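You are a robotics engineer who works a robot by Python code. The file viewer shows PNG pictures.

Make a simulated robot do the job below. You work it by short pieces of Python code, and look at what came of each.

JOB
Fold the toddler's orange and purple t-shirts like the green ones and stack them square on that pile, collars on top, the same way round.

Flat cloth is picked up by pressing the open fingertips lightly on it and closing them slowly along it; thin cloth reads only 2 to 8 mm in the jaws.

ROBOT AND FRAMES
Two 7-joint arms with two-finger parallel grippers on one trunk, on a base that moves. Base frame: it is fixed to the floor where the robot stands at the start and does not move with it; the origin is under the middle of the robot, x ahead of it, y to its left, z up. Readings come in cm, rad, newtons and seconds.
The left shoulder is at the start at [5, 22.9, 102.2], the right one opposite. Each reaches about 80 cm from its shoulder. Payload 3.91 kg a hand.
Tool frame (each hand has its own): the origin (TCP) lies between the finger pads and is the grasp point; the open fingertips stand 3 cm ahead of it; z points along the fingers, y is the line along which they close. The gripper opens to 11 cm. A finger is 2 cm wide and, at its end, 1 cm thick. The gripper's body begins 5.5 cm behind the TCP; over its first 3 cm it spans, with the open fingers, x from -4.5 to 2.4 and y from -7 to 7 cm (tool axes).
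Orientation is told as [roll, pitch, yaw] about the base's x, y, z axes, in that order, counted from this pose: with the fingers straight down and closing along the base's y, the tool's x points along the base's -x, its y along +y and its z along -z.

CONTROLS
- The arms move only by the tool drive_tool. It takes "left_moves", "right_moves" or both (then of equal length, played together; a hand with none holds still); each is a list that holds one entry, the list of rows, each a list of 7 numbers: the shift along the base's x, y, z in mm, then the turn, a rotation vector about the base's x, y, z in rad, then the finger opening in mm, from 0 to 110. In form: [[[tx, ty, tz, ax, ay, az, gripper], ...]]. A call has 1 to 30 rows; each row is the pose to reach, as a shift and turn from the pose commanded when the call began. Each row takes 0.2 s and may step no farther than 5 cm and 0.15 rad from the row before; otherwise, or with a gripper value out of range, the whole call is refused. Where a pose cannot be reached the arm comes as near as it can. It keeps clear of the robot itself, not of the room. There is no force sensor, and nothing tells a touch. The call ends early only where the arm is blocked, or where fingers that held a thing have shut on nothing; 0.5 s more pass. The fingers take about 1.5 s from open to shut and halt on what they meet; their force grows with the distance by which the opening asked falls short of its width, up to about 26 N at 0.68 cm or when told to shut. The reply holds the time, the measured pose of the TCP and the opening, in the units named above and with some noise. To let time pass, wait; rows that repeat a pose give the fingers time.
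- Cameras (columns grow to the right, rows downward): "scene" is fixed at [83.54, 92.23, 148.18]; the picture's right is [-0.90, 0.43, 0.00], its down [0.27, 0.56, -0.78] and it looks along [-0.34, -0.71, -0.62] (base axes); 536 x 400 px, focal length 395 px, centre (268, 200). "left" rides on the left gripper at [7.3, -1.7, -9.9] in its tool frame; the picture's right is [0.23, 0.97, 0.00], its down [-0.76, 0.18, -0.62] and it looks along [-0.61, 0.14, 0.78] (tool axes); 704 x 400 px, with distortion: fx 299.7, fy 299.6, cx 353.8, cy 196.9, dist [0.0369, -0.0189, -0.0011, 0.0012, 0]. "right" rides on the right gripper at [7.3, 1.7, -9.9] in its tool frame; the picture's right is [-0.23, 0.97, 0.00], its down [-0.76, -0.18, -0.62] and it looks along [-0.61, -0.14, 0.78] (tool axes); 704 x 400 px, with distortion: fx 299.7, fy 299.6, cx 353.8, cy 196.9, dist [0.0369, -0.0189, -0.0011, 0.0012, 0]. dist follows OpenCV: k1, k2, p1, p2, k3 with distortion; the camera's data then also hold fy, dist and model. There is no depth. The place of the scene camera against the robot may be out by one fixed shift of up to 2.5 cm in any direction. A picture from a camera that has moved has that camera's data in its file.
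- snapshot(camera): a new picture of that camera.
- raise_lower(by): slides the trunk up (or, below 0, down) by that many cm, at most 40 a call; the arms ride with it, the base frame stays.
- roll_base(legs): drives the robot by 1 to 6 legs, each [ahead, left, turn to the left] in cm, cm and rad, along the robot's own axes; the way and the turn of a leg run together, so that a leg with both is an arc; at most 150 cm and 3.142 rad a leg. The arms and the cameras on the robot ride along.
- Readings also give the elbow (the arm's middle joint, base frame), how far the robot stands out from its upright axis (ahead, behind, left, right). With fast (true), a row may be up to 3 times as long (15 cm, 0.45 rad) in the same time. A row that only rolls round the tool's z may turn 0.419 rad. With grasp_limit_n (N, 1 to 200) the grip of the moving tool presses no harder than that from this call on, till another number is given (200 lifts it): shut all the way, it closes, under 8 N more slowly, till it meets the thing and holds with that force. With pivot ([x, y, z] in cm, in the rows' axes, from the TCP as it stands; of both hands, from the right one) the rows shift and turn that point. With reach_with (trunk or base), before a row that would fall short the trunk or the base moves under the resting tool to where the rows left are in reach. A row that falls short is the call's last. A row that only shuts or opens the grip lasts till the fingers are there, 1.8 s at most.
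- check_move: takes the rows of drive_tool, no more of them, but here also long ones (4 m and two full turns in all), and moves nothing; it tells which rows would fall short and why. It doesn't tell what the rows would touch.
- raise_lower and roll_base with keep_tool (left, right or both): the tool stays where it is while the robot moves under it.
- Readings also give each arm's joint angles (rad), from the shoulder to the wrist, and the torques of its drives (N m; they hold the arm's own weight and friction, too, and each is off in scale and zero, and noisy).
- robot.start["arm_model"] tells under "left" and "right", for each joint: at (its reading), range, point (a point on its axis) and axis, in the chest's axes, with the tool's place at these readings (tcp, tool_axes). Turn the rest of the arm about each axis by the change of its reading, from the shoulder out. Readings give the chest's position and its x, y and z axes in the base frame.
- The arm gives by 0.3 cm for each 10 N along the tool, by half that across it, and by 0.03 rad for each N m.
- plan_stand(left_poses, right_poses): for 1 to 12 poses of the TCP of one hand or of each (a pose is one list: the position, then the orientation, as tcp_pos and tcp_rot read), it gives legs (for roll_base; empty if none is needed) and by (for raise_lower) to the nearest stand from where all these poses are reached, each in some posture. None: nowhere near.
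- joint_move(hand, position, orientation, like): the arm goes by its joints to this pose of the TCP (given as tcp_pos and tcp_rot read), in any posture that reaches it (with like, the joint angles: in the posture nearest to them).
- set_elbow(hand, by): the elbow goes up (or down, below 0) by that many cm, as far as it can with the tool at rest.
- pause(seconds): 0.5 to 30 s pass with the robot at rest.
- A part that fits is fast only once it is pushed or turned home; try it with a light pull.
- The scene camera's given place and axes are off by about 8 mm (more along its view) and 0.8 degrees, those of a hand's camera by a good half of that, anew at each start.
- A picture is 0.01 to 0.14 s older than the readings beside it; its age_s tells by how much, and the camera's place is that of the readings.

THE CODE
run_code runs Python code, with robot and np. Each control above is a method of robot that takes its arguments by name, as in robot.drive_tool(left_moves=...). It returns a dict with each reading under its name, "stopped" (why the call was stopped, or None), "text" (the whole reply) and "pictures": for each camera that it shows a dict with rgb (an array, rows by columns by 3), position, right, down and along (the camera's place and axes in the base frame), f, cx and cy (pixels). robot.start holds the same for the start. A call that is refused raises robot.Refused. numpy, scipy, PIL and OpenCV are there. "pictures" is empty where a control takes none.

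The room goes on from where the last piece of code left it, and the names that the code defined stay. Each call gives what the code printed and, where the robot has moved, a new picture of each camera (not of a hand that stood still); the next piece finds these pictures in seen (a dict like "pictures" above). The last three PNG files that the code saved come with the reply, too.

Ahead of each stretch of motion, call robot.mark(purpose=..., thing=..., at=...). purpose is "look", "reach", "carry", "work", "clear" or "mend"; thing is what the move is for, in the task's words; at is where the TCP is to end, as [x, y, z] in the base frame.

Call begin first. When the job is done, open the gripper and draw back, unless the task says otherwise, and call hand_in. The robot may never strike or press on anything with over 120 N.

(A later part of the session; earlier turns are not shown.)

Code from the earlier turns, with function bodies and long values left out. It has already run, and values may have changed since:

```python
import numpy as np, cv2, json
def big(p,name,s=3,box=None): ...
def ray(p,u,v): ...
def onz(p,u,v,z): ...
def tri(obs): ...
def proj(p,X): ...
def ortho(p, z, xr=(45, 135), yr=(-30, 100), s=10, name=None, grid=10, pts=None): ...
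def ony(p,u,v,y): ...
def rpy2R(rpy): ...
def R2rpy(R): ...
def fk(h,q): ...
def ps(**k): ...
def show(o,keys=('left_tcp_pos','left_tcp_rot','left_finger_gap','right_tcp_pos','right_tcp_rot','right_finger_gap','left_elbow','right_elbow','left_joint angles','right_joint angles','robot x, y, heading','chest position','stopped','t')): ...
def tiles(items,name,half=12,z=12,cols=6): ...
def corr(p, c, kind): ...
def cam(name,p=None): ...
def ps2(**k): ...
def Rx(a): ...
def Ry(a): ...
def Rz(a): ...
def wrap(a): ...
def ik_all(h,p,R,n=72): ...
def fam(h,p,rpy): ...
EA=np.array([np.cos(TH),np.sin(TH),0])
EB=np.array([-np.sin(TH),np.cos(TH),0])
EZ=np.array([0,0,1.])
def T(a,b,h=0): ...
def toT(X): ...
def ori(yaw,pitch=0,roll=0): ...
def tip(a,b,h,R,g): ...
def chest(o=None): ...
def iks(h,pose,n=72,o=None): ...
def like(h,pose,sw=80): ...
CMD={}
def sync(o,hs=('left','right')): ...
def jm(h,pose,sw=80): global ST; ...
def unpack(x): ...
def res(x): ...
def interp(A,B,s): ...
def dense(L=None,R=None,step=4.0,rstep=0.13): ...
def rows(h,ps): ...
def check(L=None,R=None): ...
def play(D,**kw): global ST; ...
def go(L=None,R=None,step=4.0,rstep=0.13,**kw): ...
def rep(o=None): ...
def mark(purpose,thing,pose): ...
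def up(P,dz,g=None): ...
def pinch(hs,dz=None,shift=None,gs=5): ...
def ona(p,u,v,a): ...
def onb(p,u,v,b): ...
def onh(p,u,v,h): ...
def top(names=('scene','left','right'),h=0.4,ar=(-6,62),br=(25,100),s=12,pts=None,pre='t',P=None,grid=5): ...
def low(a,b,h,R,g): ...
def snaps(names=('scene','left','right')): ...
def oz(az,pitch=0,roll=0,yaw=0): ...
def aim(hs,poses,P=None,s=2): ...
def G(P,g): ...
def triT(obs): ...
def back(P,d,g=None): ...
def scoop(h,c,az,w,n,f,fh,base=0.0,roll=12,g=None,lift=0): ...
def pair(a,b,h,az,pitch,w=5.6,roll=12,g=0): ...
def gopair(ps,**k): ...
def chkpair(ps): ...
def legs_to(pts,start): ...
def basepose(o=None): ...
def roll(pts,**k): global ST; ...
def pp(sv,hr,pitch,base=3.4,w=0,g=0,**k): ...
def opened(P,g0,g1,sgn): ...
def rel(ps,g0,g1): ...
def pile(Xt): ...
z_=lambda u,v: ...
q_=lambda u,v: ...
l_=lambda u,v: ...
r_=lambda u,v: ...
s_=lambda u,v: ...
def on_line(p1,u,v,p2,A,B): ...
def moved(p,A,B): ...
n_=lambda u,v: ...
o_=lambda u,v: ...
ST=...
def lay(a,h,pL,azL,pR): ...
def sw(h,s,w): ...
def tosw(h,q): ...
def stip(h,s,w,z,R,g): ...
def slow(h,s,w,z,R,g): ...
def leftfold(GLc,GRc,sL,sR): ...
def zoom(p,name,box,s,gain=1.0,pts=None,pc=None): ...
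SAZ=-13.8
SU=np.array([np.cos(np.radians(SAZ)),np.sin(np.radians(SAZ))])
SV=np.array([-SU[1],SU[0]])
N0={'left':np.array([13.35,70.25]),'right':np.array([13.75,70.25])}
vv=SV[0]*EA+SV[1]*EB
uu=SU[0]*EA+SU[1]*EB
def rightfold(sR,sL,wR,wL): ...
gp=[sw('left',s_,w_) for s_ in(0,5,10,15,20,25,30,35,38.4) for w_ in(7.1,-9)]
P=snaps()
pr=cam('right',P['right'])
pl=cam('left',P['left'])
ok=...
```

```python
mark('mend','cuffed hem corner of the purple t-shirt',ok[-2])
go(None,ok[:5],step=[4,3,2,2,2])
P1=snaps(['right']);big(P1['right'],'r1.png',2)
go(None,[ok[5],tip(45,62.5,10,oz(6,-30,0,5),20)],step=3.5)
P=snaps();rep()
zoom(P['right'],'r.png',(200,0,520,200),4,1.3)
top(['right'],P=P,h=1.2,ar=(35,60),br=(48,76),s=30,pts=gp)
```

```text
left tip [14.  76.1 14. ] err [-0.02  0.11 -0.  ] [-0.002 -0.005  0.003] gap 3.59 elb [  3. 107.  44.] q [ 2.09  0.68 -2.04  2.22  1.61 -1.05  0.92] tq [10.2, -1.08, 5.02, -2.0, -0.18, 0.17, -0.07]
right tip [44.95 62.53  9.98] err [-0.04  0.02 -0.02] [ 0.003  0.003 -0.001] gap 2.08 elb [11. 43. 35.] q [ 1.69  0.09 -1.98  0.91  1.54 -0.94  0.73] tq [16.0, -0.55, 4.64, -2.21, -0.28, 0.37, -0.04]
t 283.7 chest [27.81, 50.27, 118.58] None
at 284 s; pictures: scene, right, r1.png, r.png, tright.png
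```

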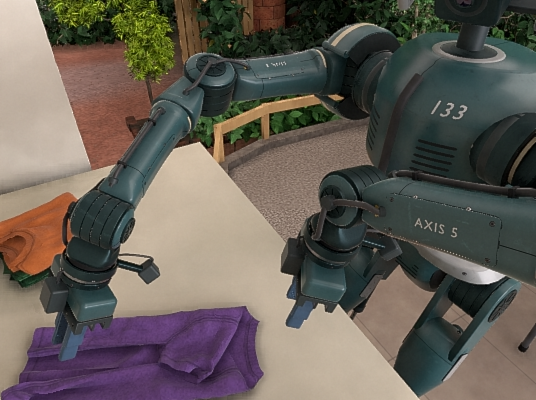

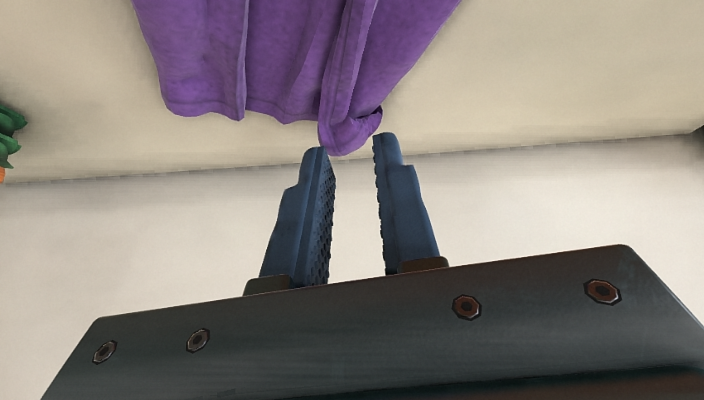

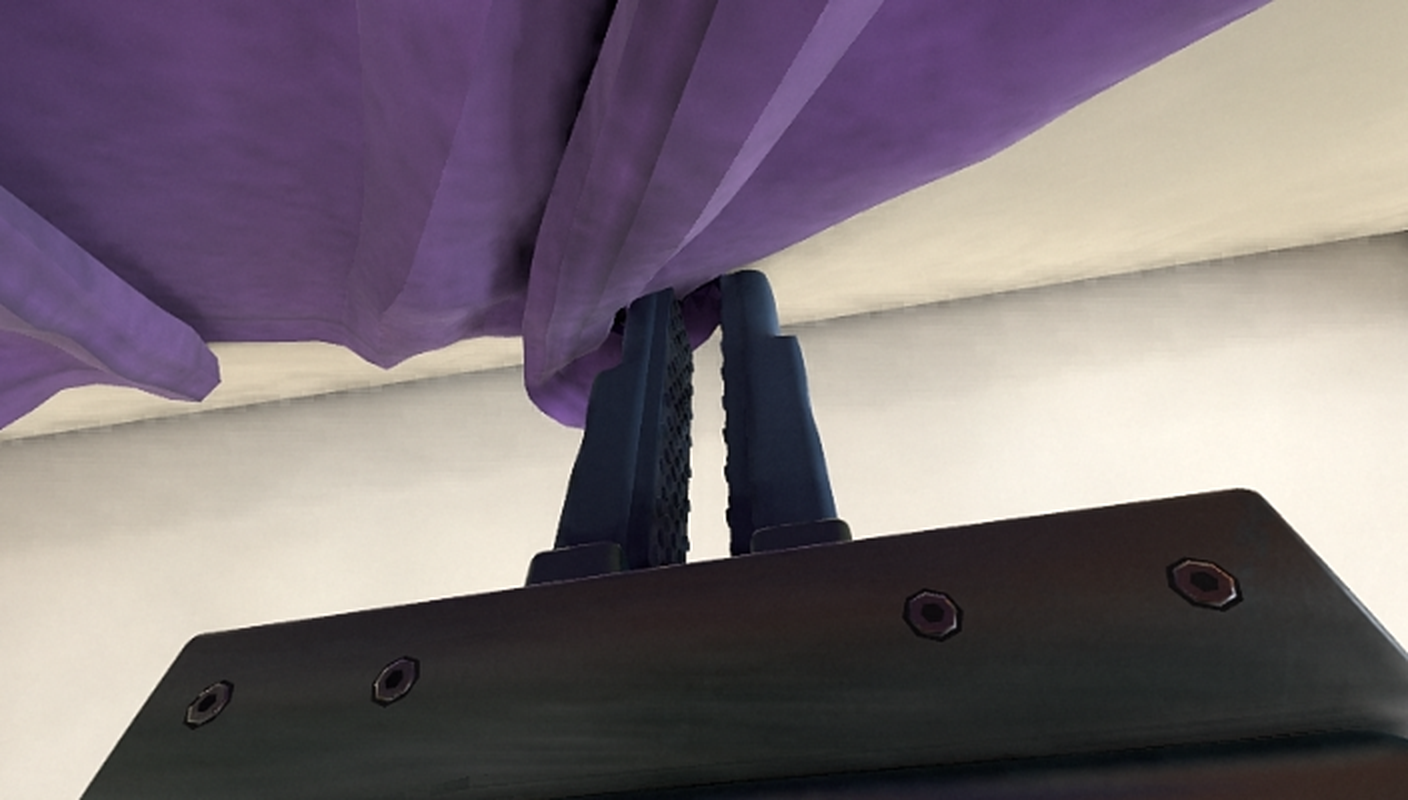

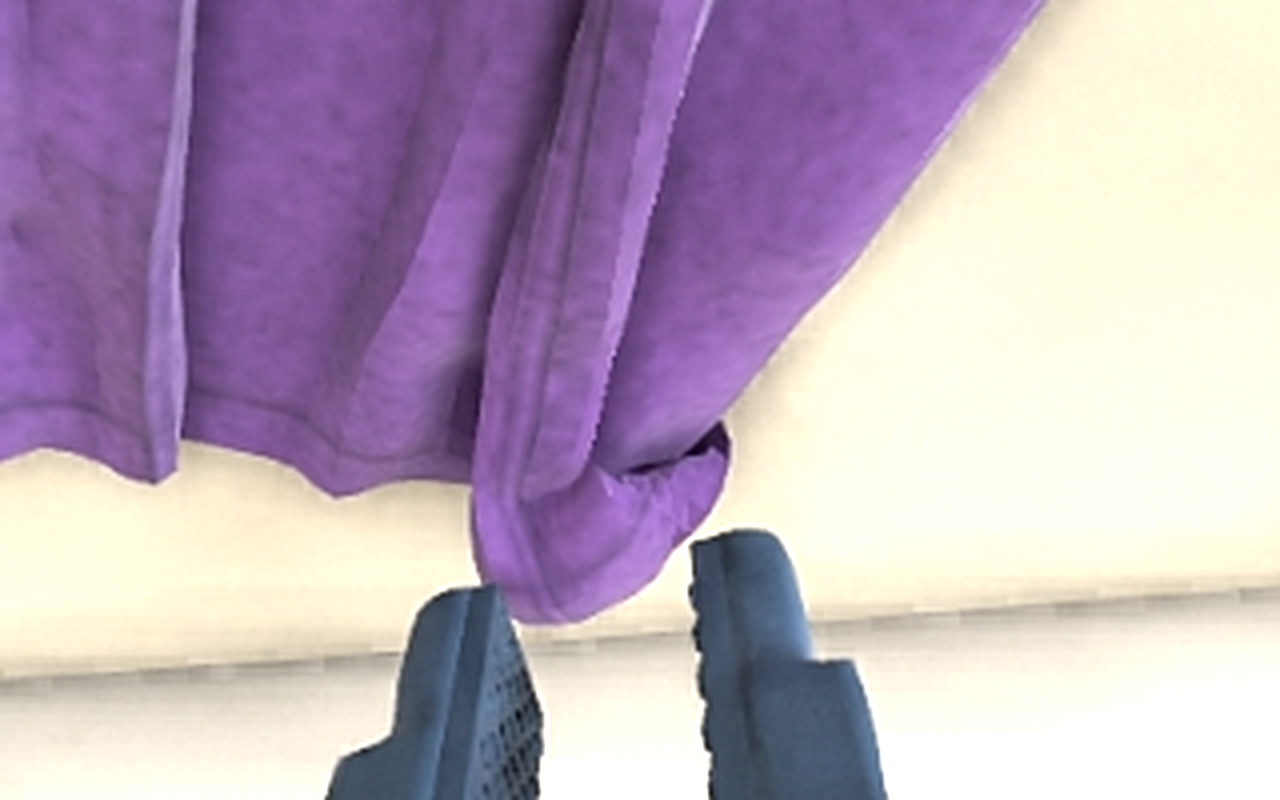

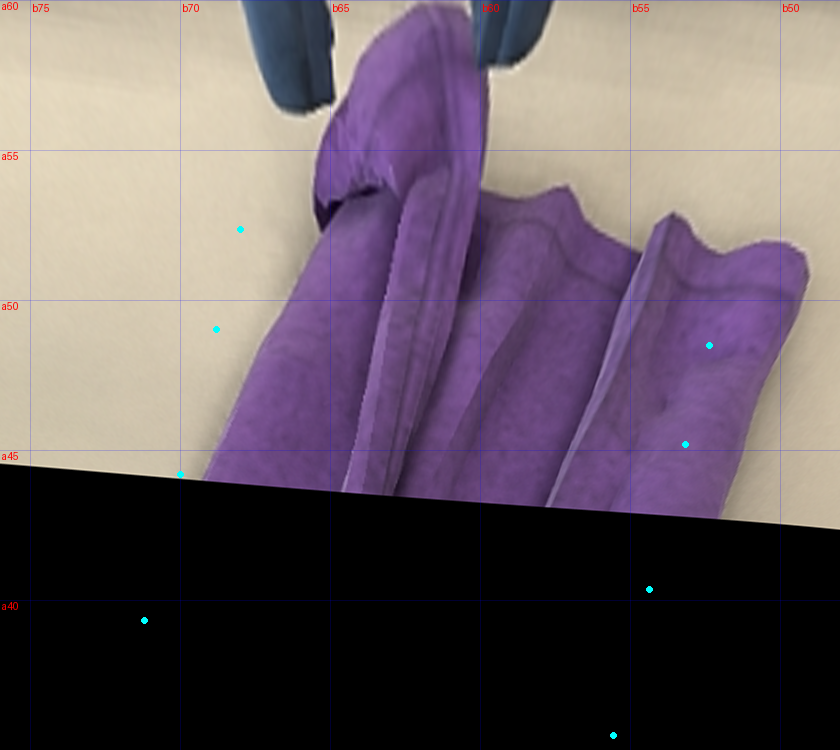

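```python
zoom(P['scene'],'s.png',(0,320,110,400),11,1.7)
zoom(P['right'],'r.png',(300,80,400,170),11,1.5)
top(['scene'],P=P,h=1.2,ar=(8,58),br=(42,84),s=19)
```

```text
at 284 s; pictures: s.png, r.png, tscene.png
```

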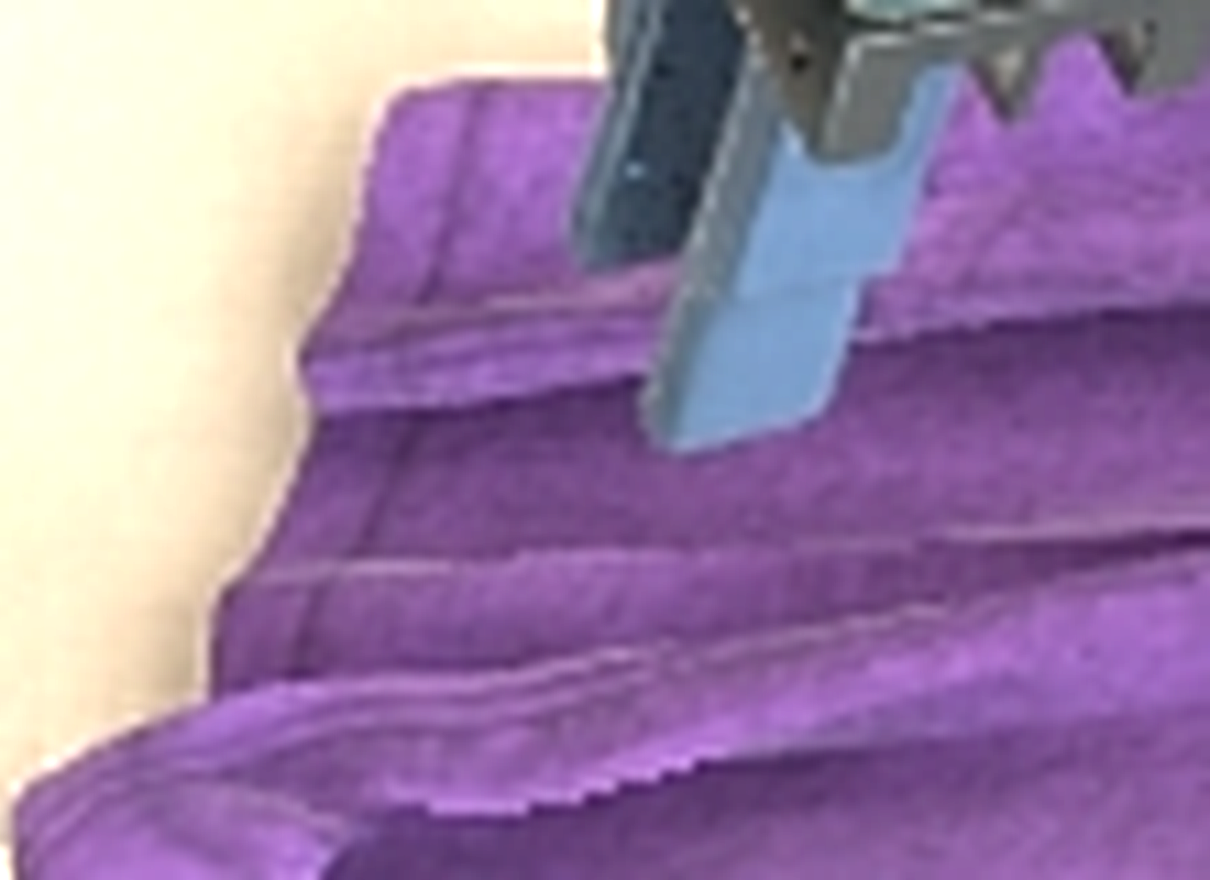

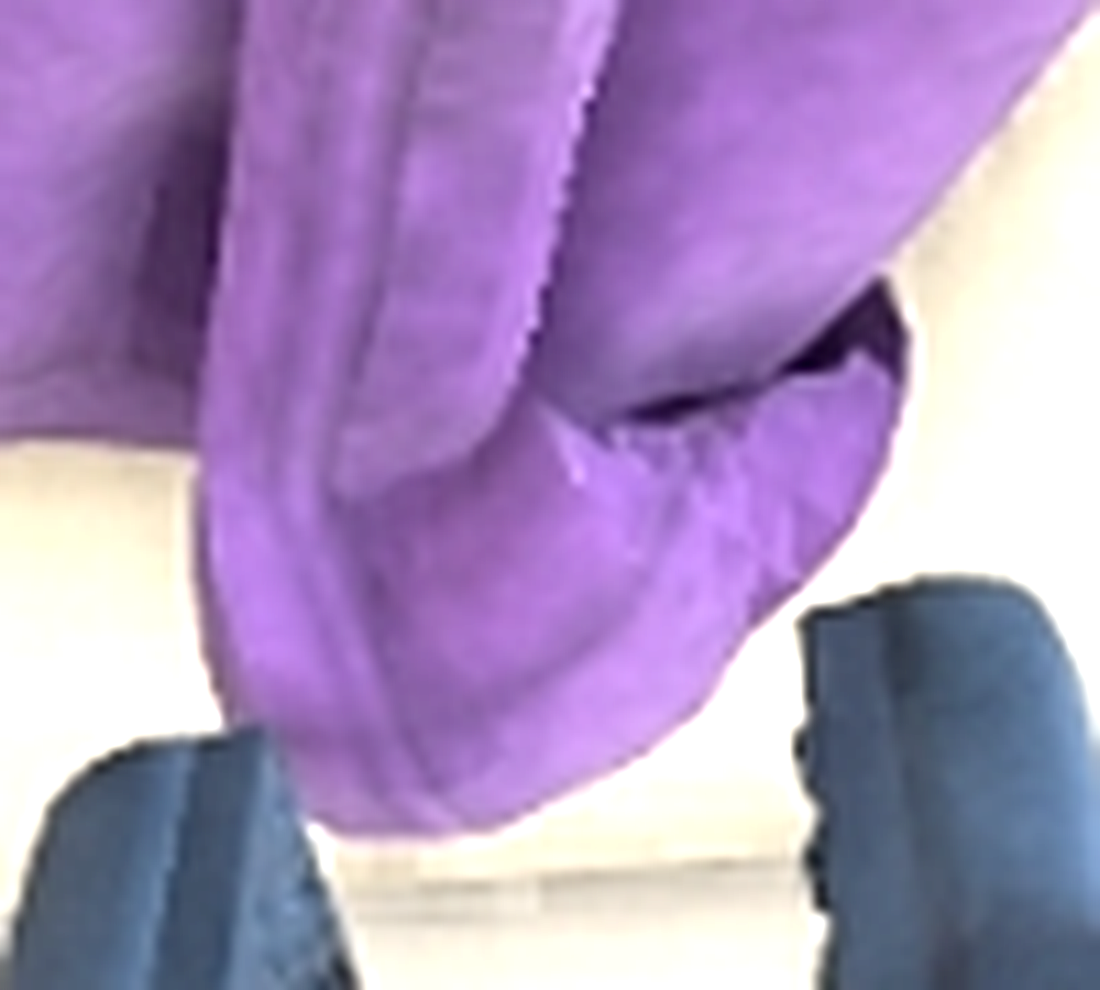

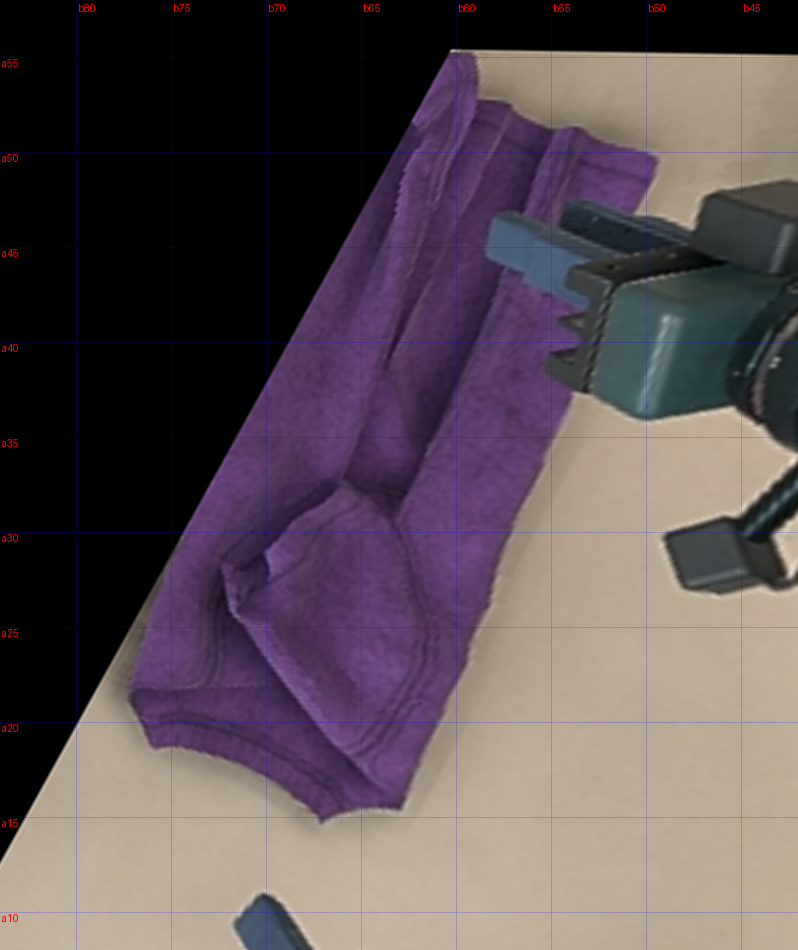

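```python
def setframe(n0,az):
    global SAZ,SU,SV,N0,uu,vv,gp
    SAZ=az;SU=np.array([np.cos(np.radians(az)),np.sin(np.radians(az))]);SV=np.array([-SU[1],SU[0]])
    N0={'left':np.array(n0,float),'right':np.array(n0,float)+[0.35,0]}
    vv=SV[0]*EA+SV[1]*EB;uu=SU[0]*EA+SU[1]*EB
    gp=[sw('left',s_,w_) for s_ in(0,5,10,15,20,25,30,35,38) for w_ in(7.2,-8.8)]
setframe((16.75,71.5),-22)
RSL=oz(SAZ,-6,-10,-90)
GL=slow('left',2.0,5.3,0.05,RSL,52)
AL=[tip(16.5,76.3,10,oz(-18,-10,-8,-58),46),up(GL,4.5)]
o=check(AL+[GL,(GL[0]-uu*7.5+EZ*0.6,RSL,0)],None)
if 'every row' in o['text']:
    mark('reach','left shoulder of the purple t-shirt',GL)
    go(AL,None,step=3.5,rstep=0.145)
    P=aim(['left'],[GL])
    top(['left'],P=P,h=1.0,ar=(8,34),br=(58,86),s=30,pts=gp)
rep()
```

```text
every row is in reach
left tip [20.65 75.8   4.97] err [ 0.05  0.15 -0.05] [-0.003 -0.002  0.   ] gap 5.05 elb [  7. 105.  37.] q [ 1.78  0.58 -2.04  1.8   1.73 -0.99 -0.82] tq [12.91, 0.45, 5.57, -1.19, 0.08, 0.29, -0.1]
right tip [44.95 62.57  9.99] err [-0.05  0.06 -0.01] [ 0.004  0.003 -0.001] gap 2.08 elb [11. 43. 35.] q [ 1.69  0.09 -1.98  0.91  1.54 -0.94  0.73] tq [16.94, 0.55, 4.79, -2.22, -0.25, 0.32, -0.03]
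t 286.4 chest [27.78, 50.28, 118.59] None
at 286 s; pictures: scene, left, aim_left.png, tleft.png
```

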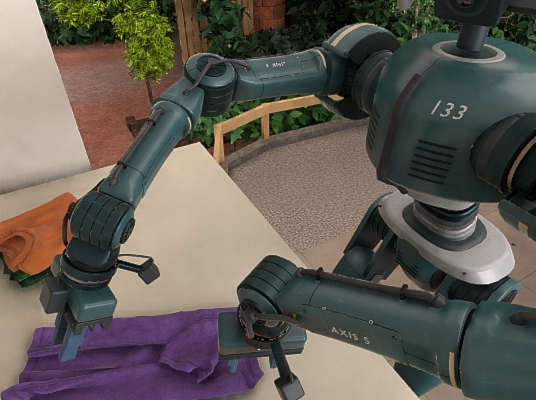

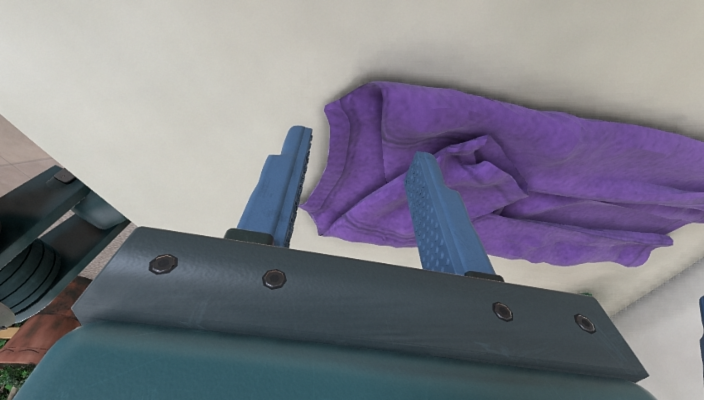

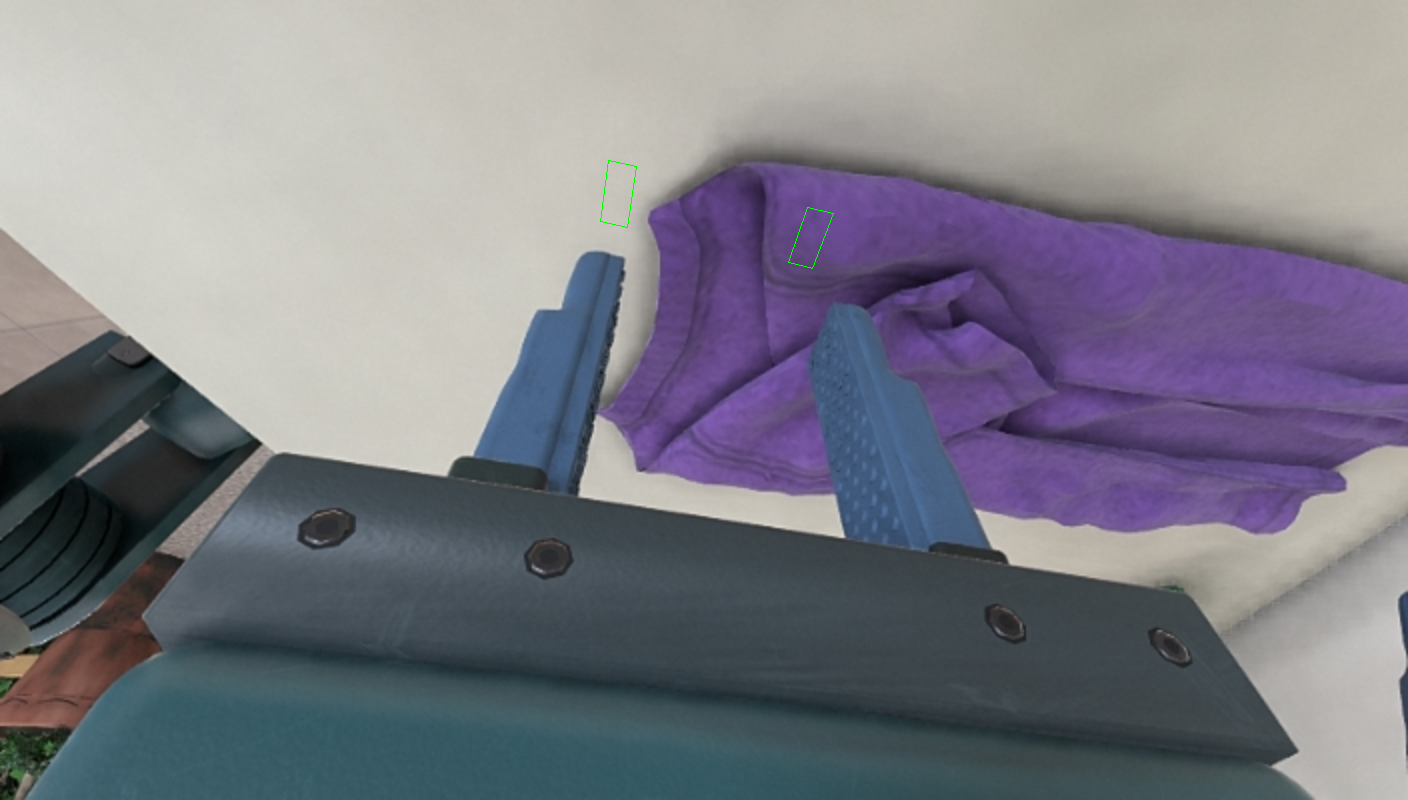

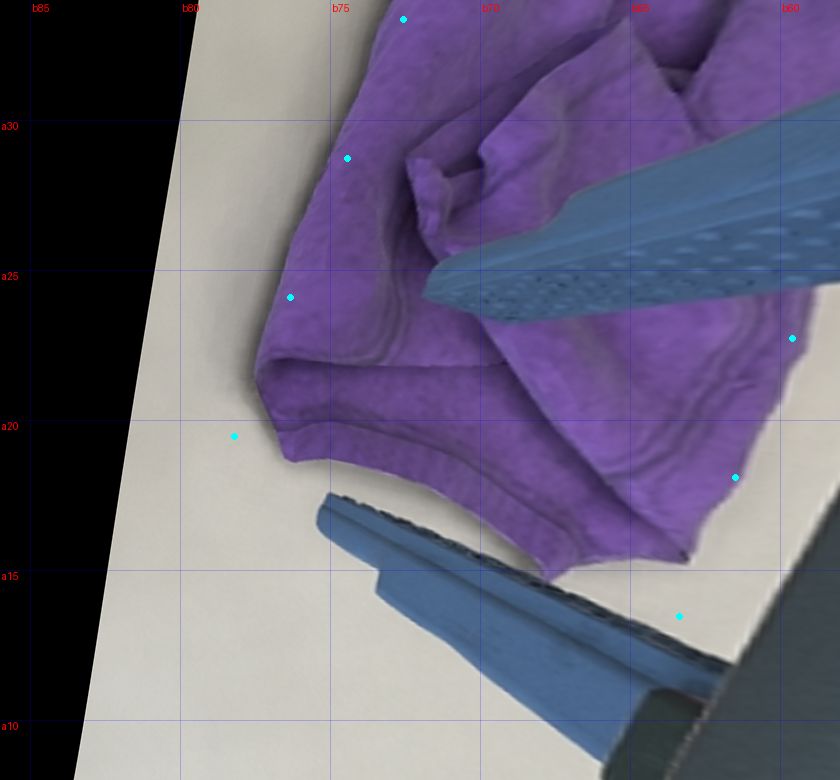

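```python
GL=slow('left',2.1,5.4,0.05,RSL,52)
mark('reach','left shoulder of the purple t-shirt',GL)
go([up(GL,0.8),GL],None,step=3.7)
pinch(['left'],shift={'left':uu*0.7})
rep()
if ST['left_finger_gap']>0.26:
    pL=CMD['left'];d=-7.4*EA+2.2*EB
    WL=[(pL[0]+d*0.15+EZ*0.5,RSL,0),(pL[0]+d+EZ*0.5,oz(-19,-6,-10,-90),0)]
    WR=[tip(44.3,63,9.8,oz(4,-30,0,3),18),tip(40,66.5,8.5,oz(-4,-28,0),14)]
    o=check(WL,WR)
    if 'every row' in o['text']:
        mark('mend','purple t-shirt, slid back within reach',WL[-1])
        go(WL,WR,step=1.6)
P=snaps();rep()
big(P['left'],'l.png',2)
top(['right','scene'],P=P,h=1.2,ar=(3,58),br=(45,87),s=17)
```

```text
left tip [21.37 75.55  0.57] err [-0.01  0.1   0.05] [-0.001 -0.002 -0.001] gap 0.0 elb [  8. 104.  35.] q [ 1.68  0.55 -2.06  1.73  1.66 -0.94 -0.83] tq [12.82, -0.22, 5.42, -0.7, -0.02, 0.16, -0.05]
right tip [44.98 62.55 10.02] err [-0.02  0.04  0.02] [ 0.004  0.003 -0.001] gap 2.08 elb [11. 43. 35.] q [ 1.69  0.09 -1.98  0.91  1.54 -0.94  0.73] tq [17.0, 0.31, 4.31, -1.94, -0.32, 0.36, -0.01]
t 295.4 chest [27.79, 50.27, 118.58] None
left tip [21.37 75.55  0.57] err [-0.01  0.1   0.05] [-0.001 -0.002 -0.001] gap 0.0 elb [  8. 104.  35.] q [ 1.68  0.55 -2.06  1.73  1.66 -0.94 -0.83] tq [12.82, -0.22, 5.42, -0.7, -0.02, 0.16, -0.05]
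right tip [44.98 62.55 10.02] err [-0.02  0.04  0.02] [ 0.004  0.003 -0.001] gap 2.08 elb [11. 43. 35.] q [ 1.69  0.09 -1.98  0.91  1.54 -0.94  0.73] tq [17.0, 0.31, 4.31, -1.94, -0.32, 0.36, -0.01]
t 295.4 chest [27.79, 50.27, 118.58] None
at 295 s; pictures: scene, left, l.png, tright.png, tscene.png
```

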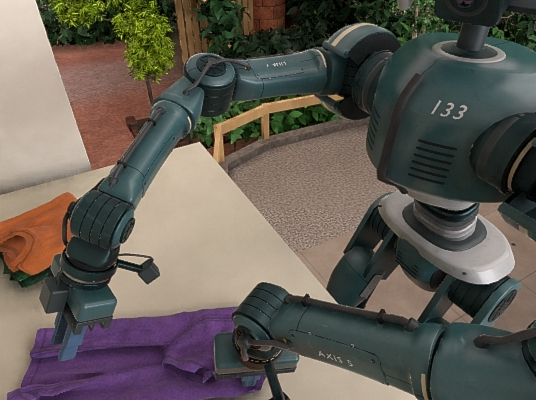

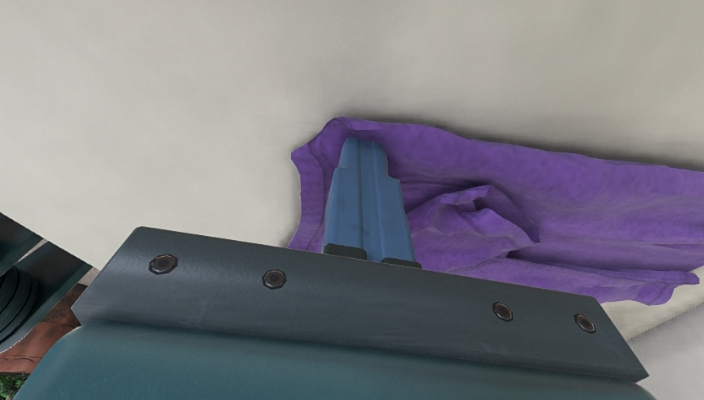

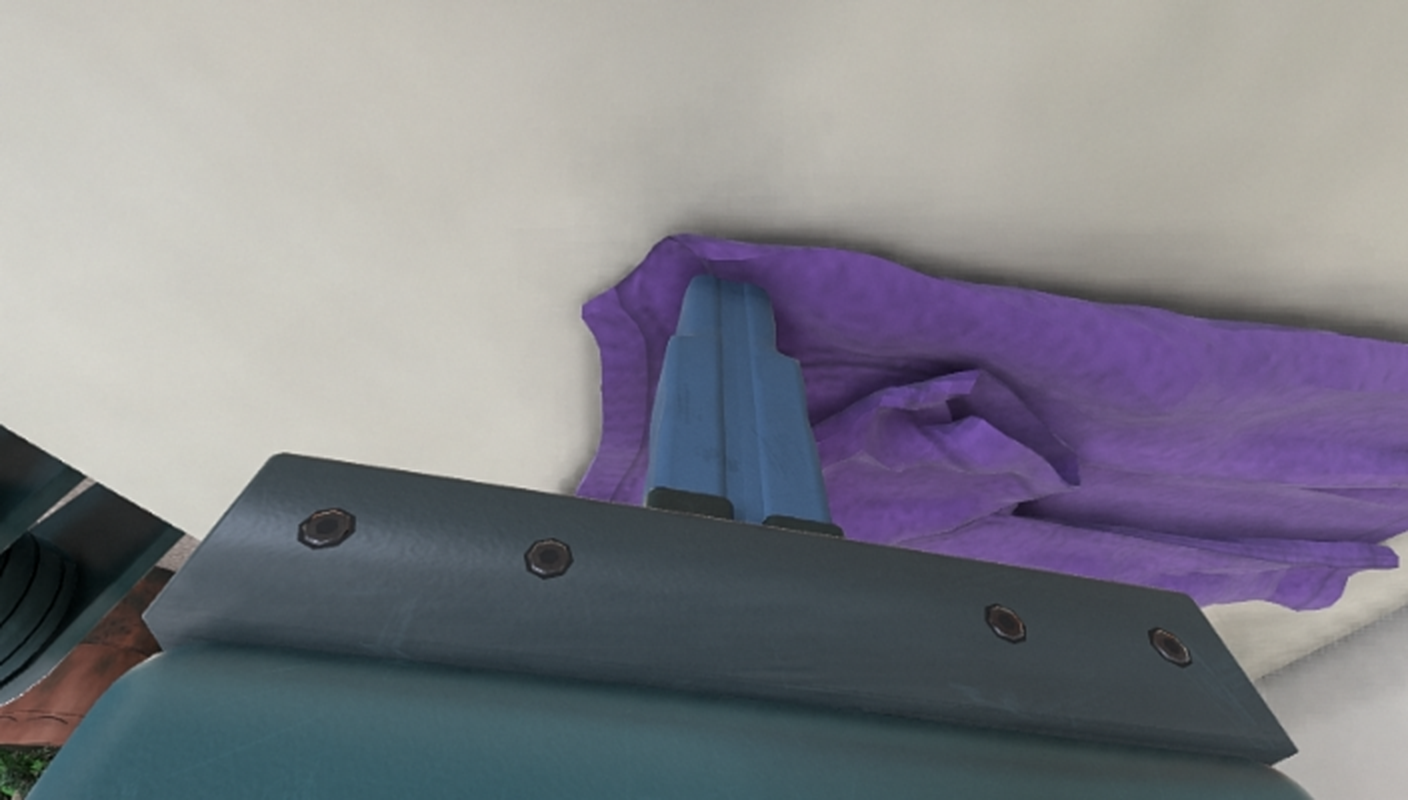

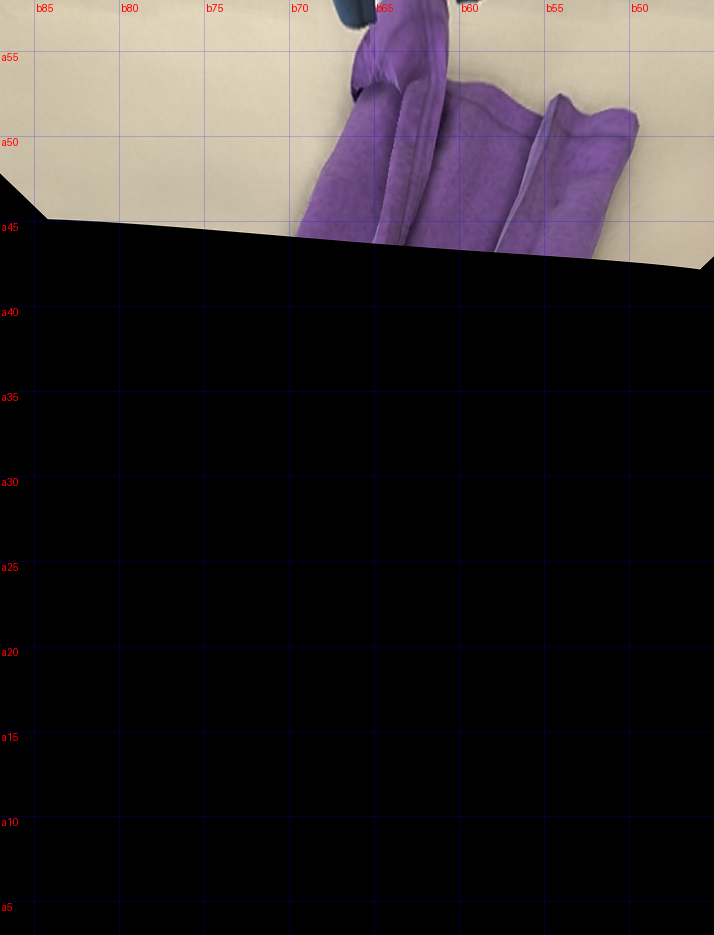

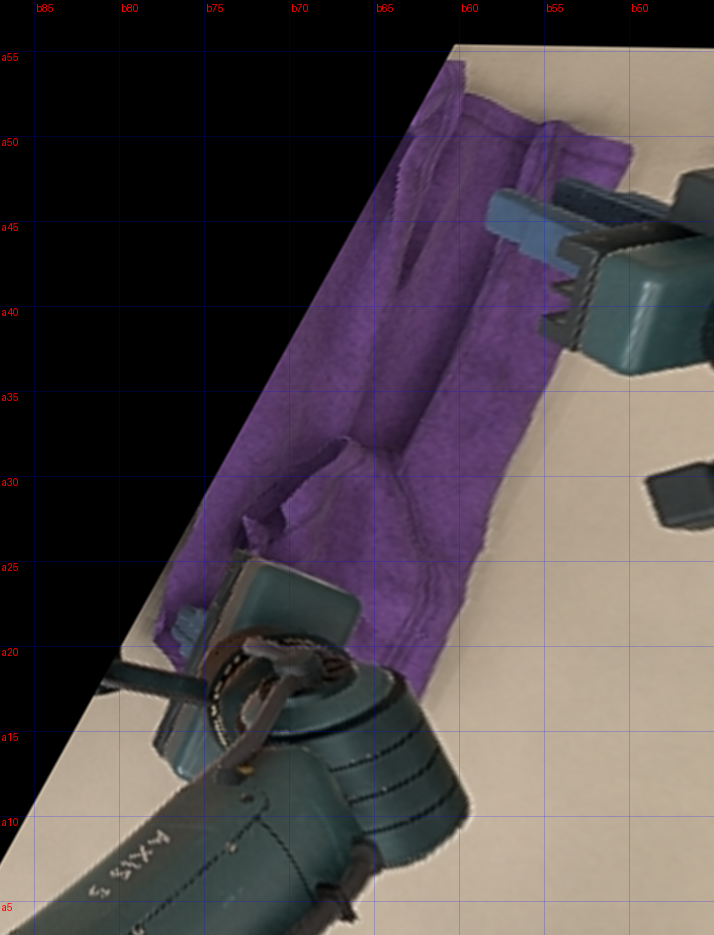

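```python
pl=cam('left',P['left'])
for nm,uv,hh in(('neck',(291.5,153),0.4),('corner',(338,118),1.5),('collar',(301,200),0.5)):
    q=onh(pl,*uv,hh);print(nm,q,tosw('left',q).round(2))
top(['left'],P=P,h=0.6,ar=(8,34),br=(58,86),s=30,pts=gp)
```

```text
neck [17.8 76.3  0.4] [-0.82  4.84]
corner [20.6 78.7  1.5] [0.87 8.12]
collar [17.3 72.7  0.5] [0.06 1.32]
at 295 s; pictures: tleft.png
```

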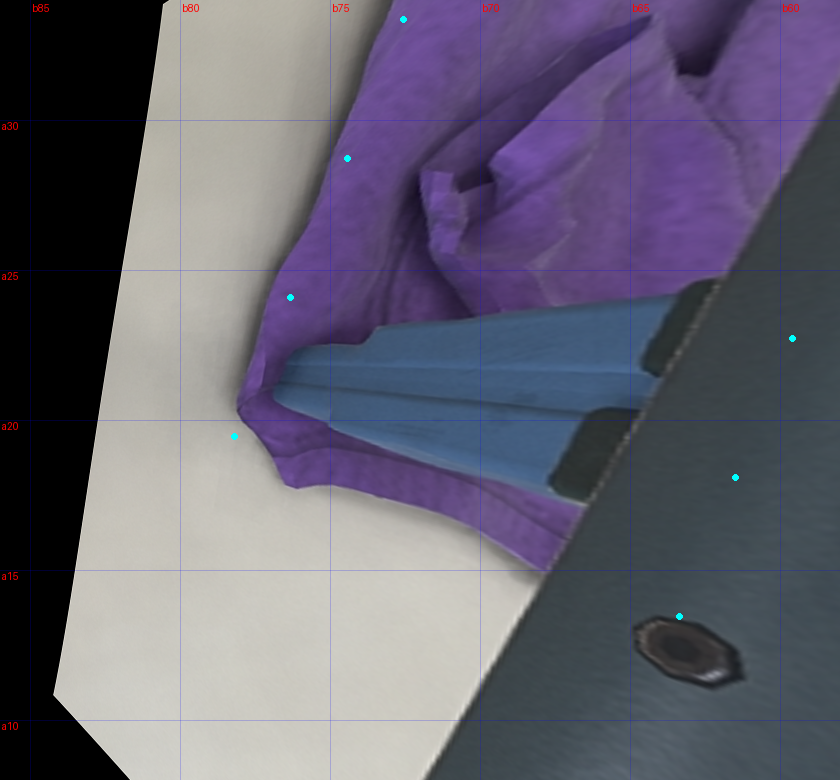

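```python
RSL=oz(SAZ,-3,-6,-90)
GL=slow('left',1.1,5.4,-0.18,RSL,52)
pL=CMD['left']
mark('mend','left shoulder of the purple t-shirt',GL)
go([(pL[0]+EZ*2.2-uu*0.4,pL[1],14),(GL[0]+EZ*3.0,RSL,36),(GL[0]+EZ*2.6,RSL,52),up(GL,1.6),up(GL,0.5),GL],None)
rep();P1=snaps(['left']);big(P1['left'],'l1.png',2)
pinch(['left'],shift={'left':uu*0.7-EZ*0.1})
P=snaps();rep()
big(P['left'],'l.png',2)
```

```text
left tip [19.84 76.16  0.26] err [0.03 0.07 0.19] [-0.001 -0.001  0.001] gap 5.16 elb [  8. 103.  36.] q [ 1.71  0.51 -2.09  1.76  1.66 -0.99 -0.77] tq [10.76, -0.02, 4.2, -0.74, -0.03, 0.22, -0.02]
right tip [44.95 62.55 10.08] err [-0.05  0.04  0.08] [ 0.004  0.003 -0.001] gap 2.08 elb [11. 43. 35.] q [ 1.69  0.09 -1.98  0.91  1.54 -0.94  0.73] tq [16.4, 0.21, 4.16, -1.84, -0.32, 0.4, 0.02]
t 296.9 chest [27.75, 50.27, 118.56] None
left tip [20.6  75.81  0.34] err [ 0.12 -0.02  0.37] [ 0.    -0.011  0.004] gap 0.41 elb [  8. 103.  35.] q [ 1.71  0.5  -2.09  1.73  1.66 -0.99 -0.78] tq [9.64, -0.36, 3.13, -0.65, 0.08, -0.2, -0.06]
right tip [44.94 62.54 10.06] err [-0.05  0.03  0.06] [ 0.004  0.003 -0.001] gap 2.08 elb [11. 43. 35.] q [ 1.69  0.09 -1.98  0.91  1.54 -0.94  0.73] tq [16.79, 0.21, 4.15, -2.07, -0.32, 0.33, -0.01]
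t 300.5 chest [27.75, 50.26, 118.55] None
at 301 s; pictures: scene, left, l1.png, l.png
```

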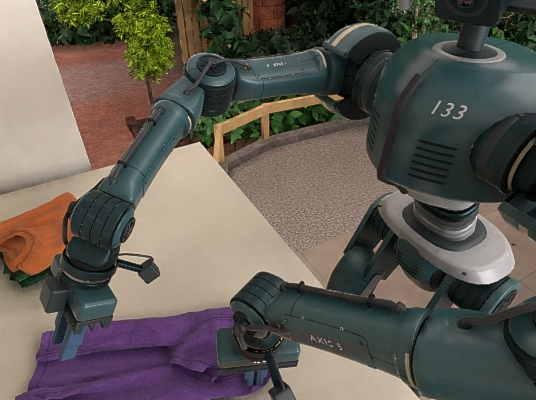

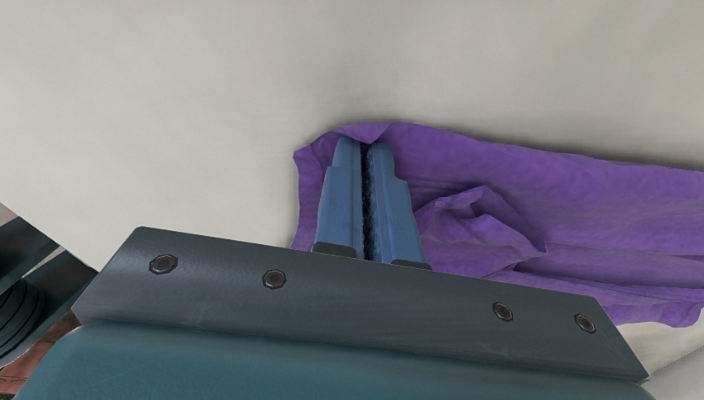

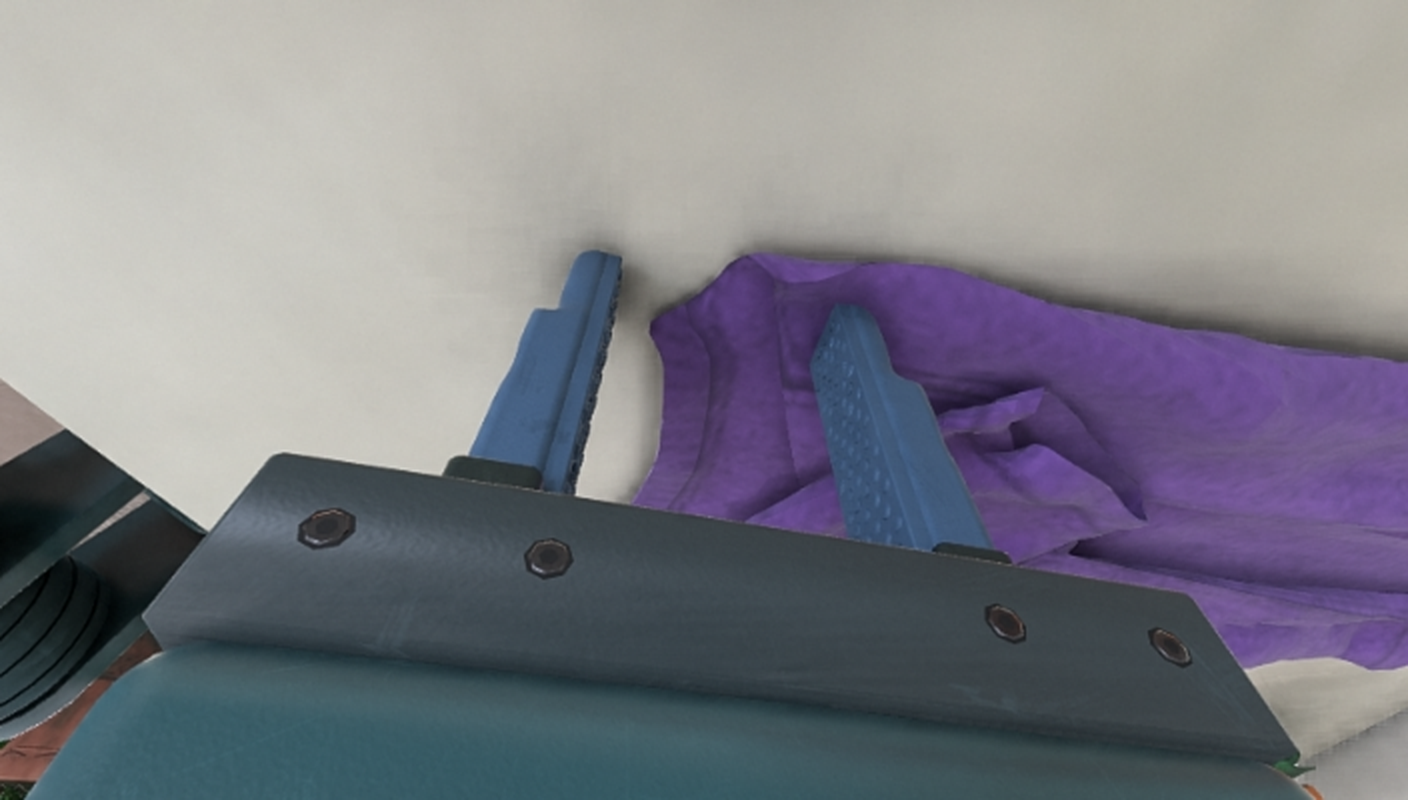

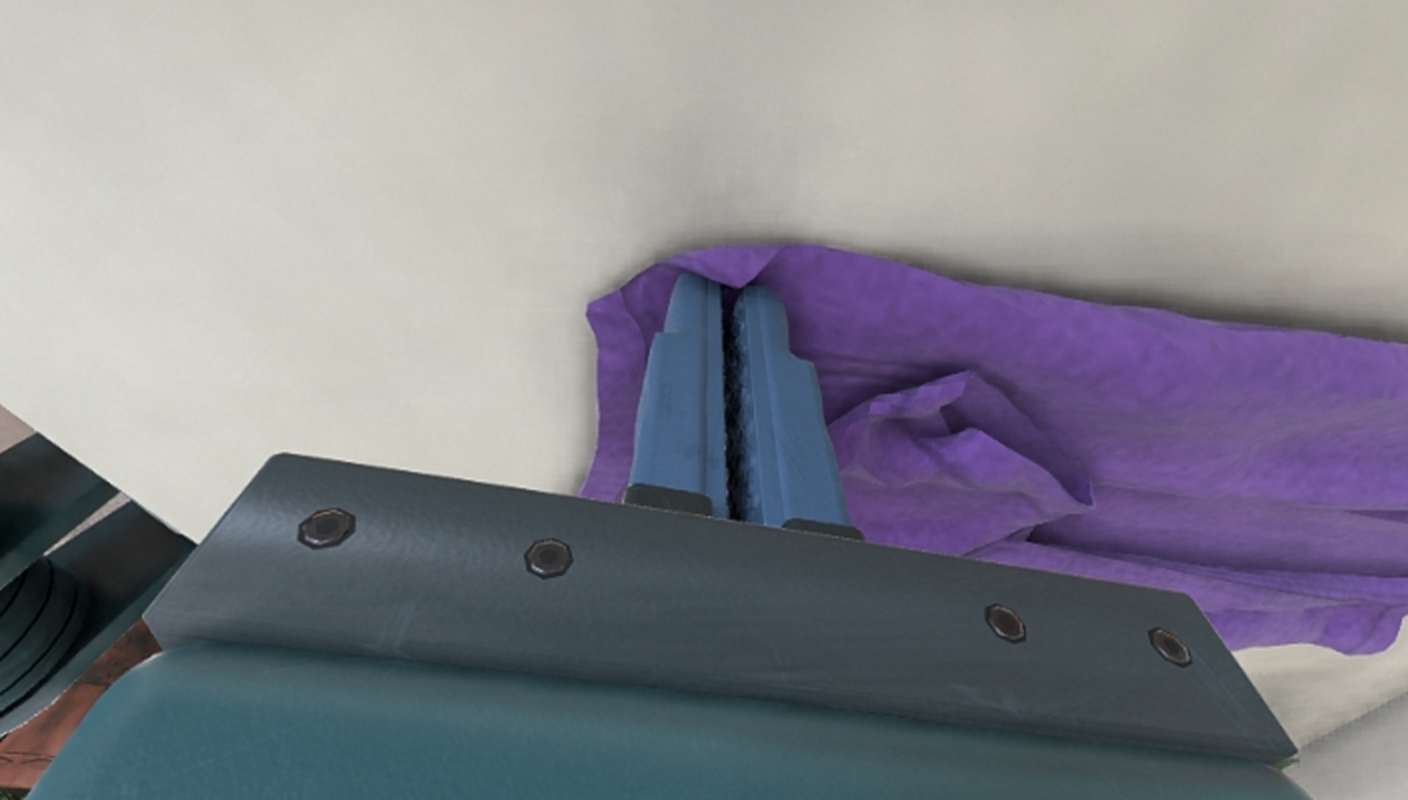

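```python
pL=CMD['left'];d=-7.0*EA+2.0*EB
WL=[(pL[0]+d*0.12+EZ*1.2,RSL,0),(pL[0]+d+EZ*1.4,oz(-19,-3,-8,-90),0)]
WR=[tip(44.4,63,9.8,oz(4,-30,0,3),18),tip(40,66.5,8.5,oz(-4,-28,0),14)]
o=check(WL,WR)
if 'every row' in o['text']:
    mark('mend','purple t-shirt, slid back within reach',WL[-1])
    go(WL,WR,step=1.6)
P=snaps();rep()
big(P['left'],'l.png',2)
top(['right','scene'],P=P,h=1.2,ar=(3,58),br=(45,87),s=17)
```

```text
every row is in reach
!! t: 301.5
left_tcp_pos: [68.32, 63.7, 90.19]
left_tcp_rot: [0.052, -0.122, -1.873]
left_finger_gap: 0.0
left_joint angles: [1.761, 0.579, -2.119, 1.906, 1.623, -0.974, -0.674]
left_joint torques: [12.46, 0.15, 5.36, -0.92, -0.06, 0.17, -0.04]
left_elbow: [56.9, 90.61, 122.5]
right_tcp_pos: [93.24, 52.55, 97.9]
right_tcp_rot: [-0.014, -0.505, 0.096]
right_finger_gap: 1.46
right_joint angles: [1.728, 0.042, -2.049, 0.991, 1.524, -0.976, 1.019]
right_joint torques: [15.89, 0.31, 4.25, -2.25, -0.37, 0.13, -0.02]
right_elbow: [64.9, 30.18, 122.38]
left joints allow a turn about the tool's z of: [2.269, -3.84]
right joints allow a turn about the tool's z of: [1.92, -4.014]
trunk travel left (down, up): [-40.5, 9.8]
robot x, y, heading: [28.04, 50.58, 0.06]
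stands out: [68.0, 30.0, 45.0, 30.0]
chest position: [27.76, 50.3, 118.46]
chest axes: [[0.998, 0.0624, 0.0003], [-0.0624, 0.998, -0.0002], [-0.0003, 0.0002, 1.0]]
stopped in row 4 (left hand): the held thing left the tool; the commanded pose is now the measured one
left tip [16.7  76.94  1.22] err [0. 0. 0.] [0. 0. 0.] gap 0.0 elb [  7. 105.  36.] q [ 1.76  0.58 -2.12  1.91  1.62 -0.97 -0.67] tq [12.46, 0.15, 5.36, -0.92, -0.06, 0.17, -0.04]
right tip [42.35 64.72  9.27] err [0. 0. 0.] [0. 0. 0.] gap 1.46 elb [11. 44. 36.] q [ 1.73  0.04 -2.05  0.99  1.52 -0.98  1.02] tq [15.89, 0.31, 4.25, -2.25, -0.37, 0.13, -0.02]
t 301.5 chest [27.76, 50.3, 118.46] stopped in row 4 (left hand): the held thing left the tool; the commanded pose is now the measured one
at 302 s; pictures: scene, right, left, l.png, tright.png, tscene.png
```

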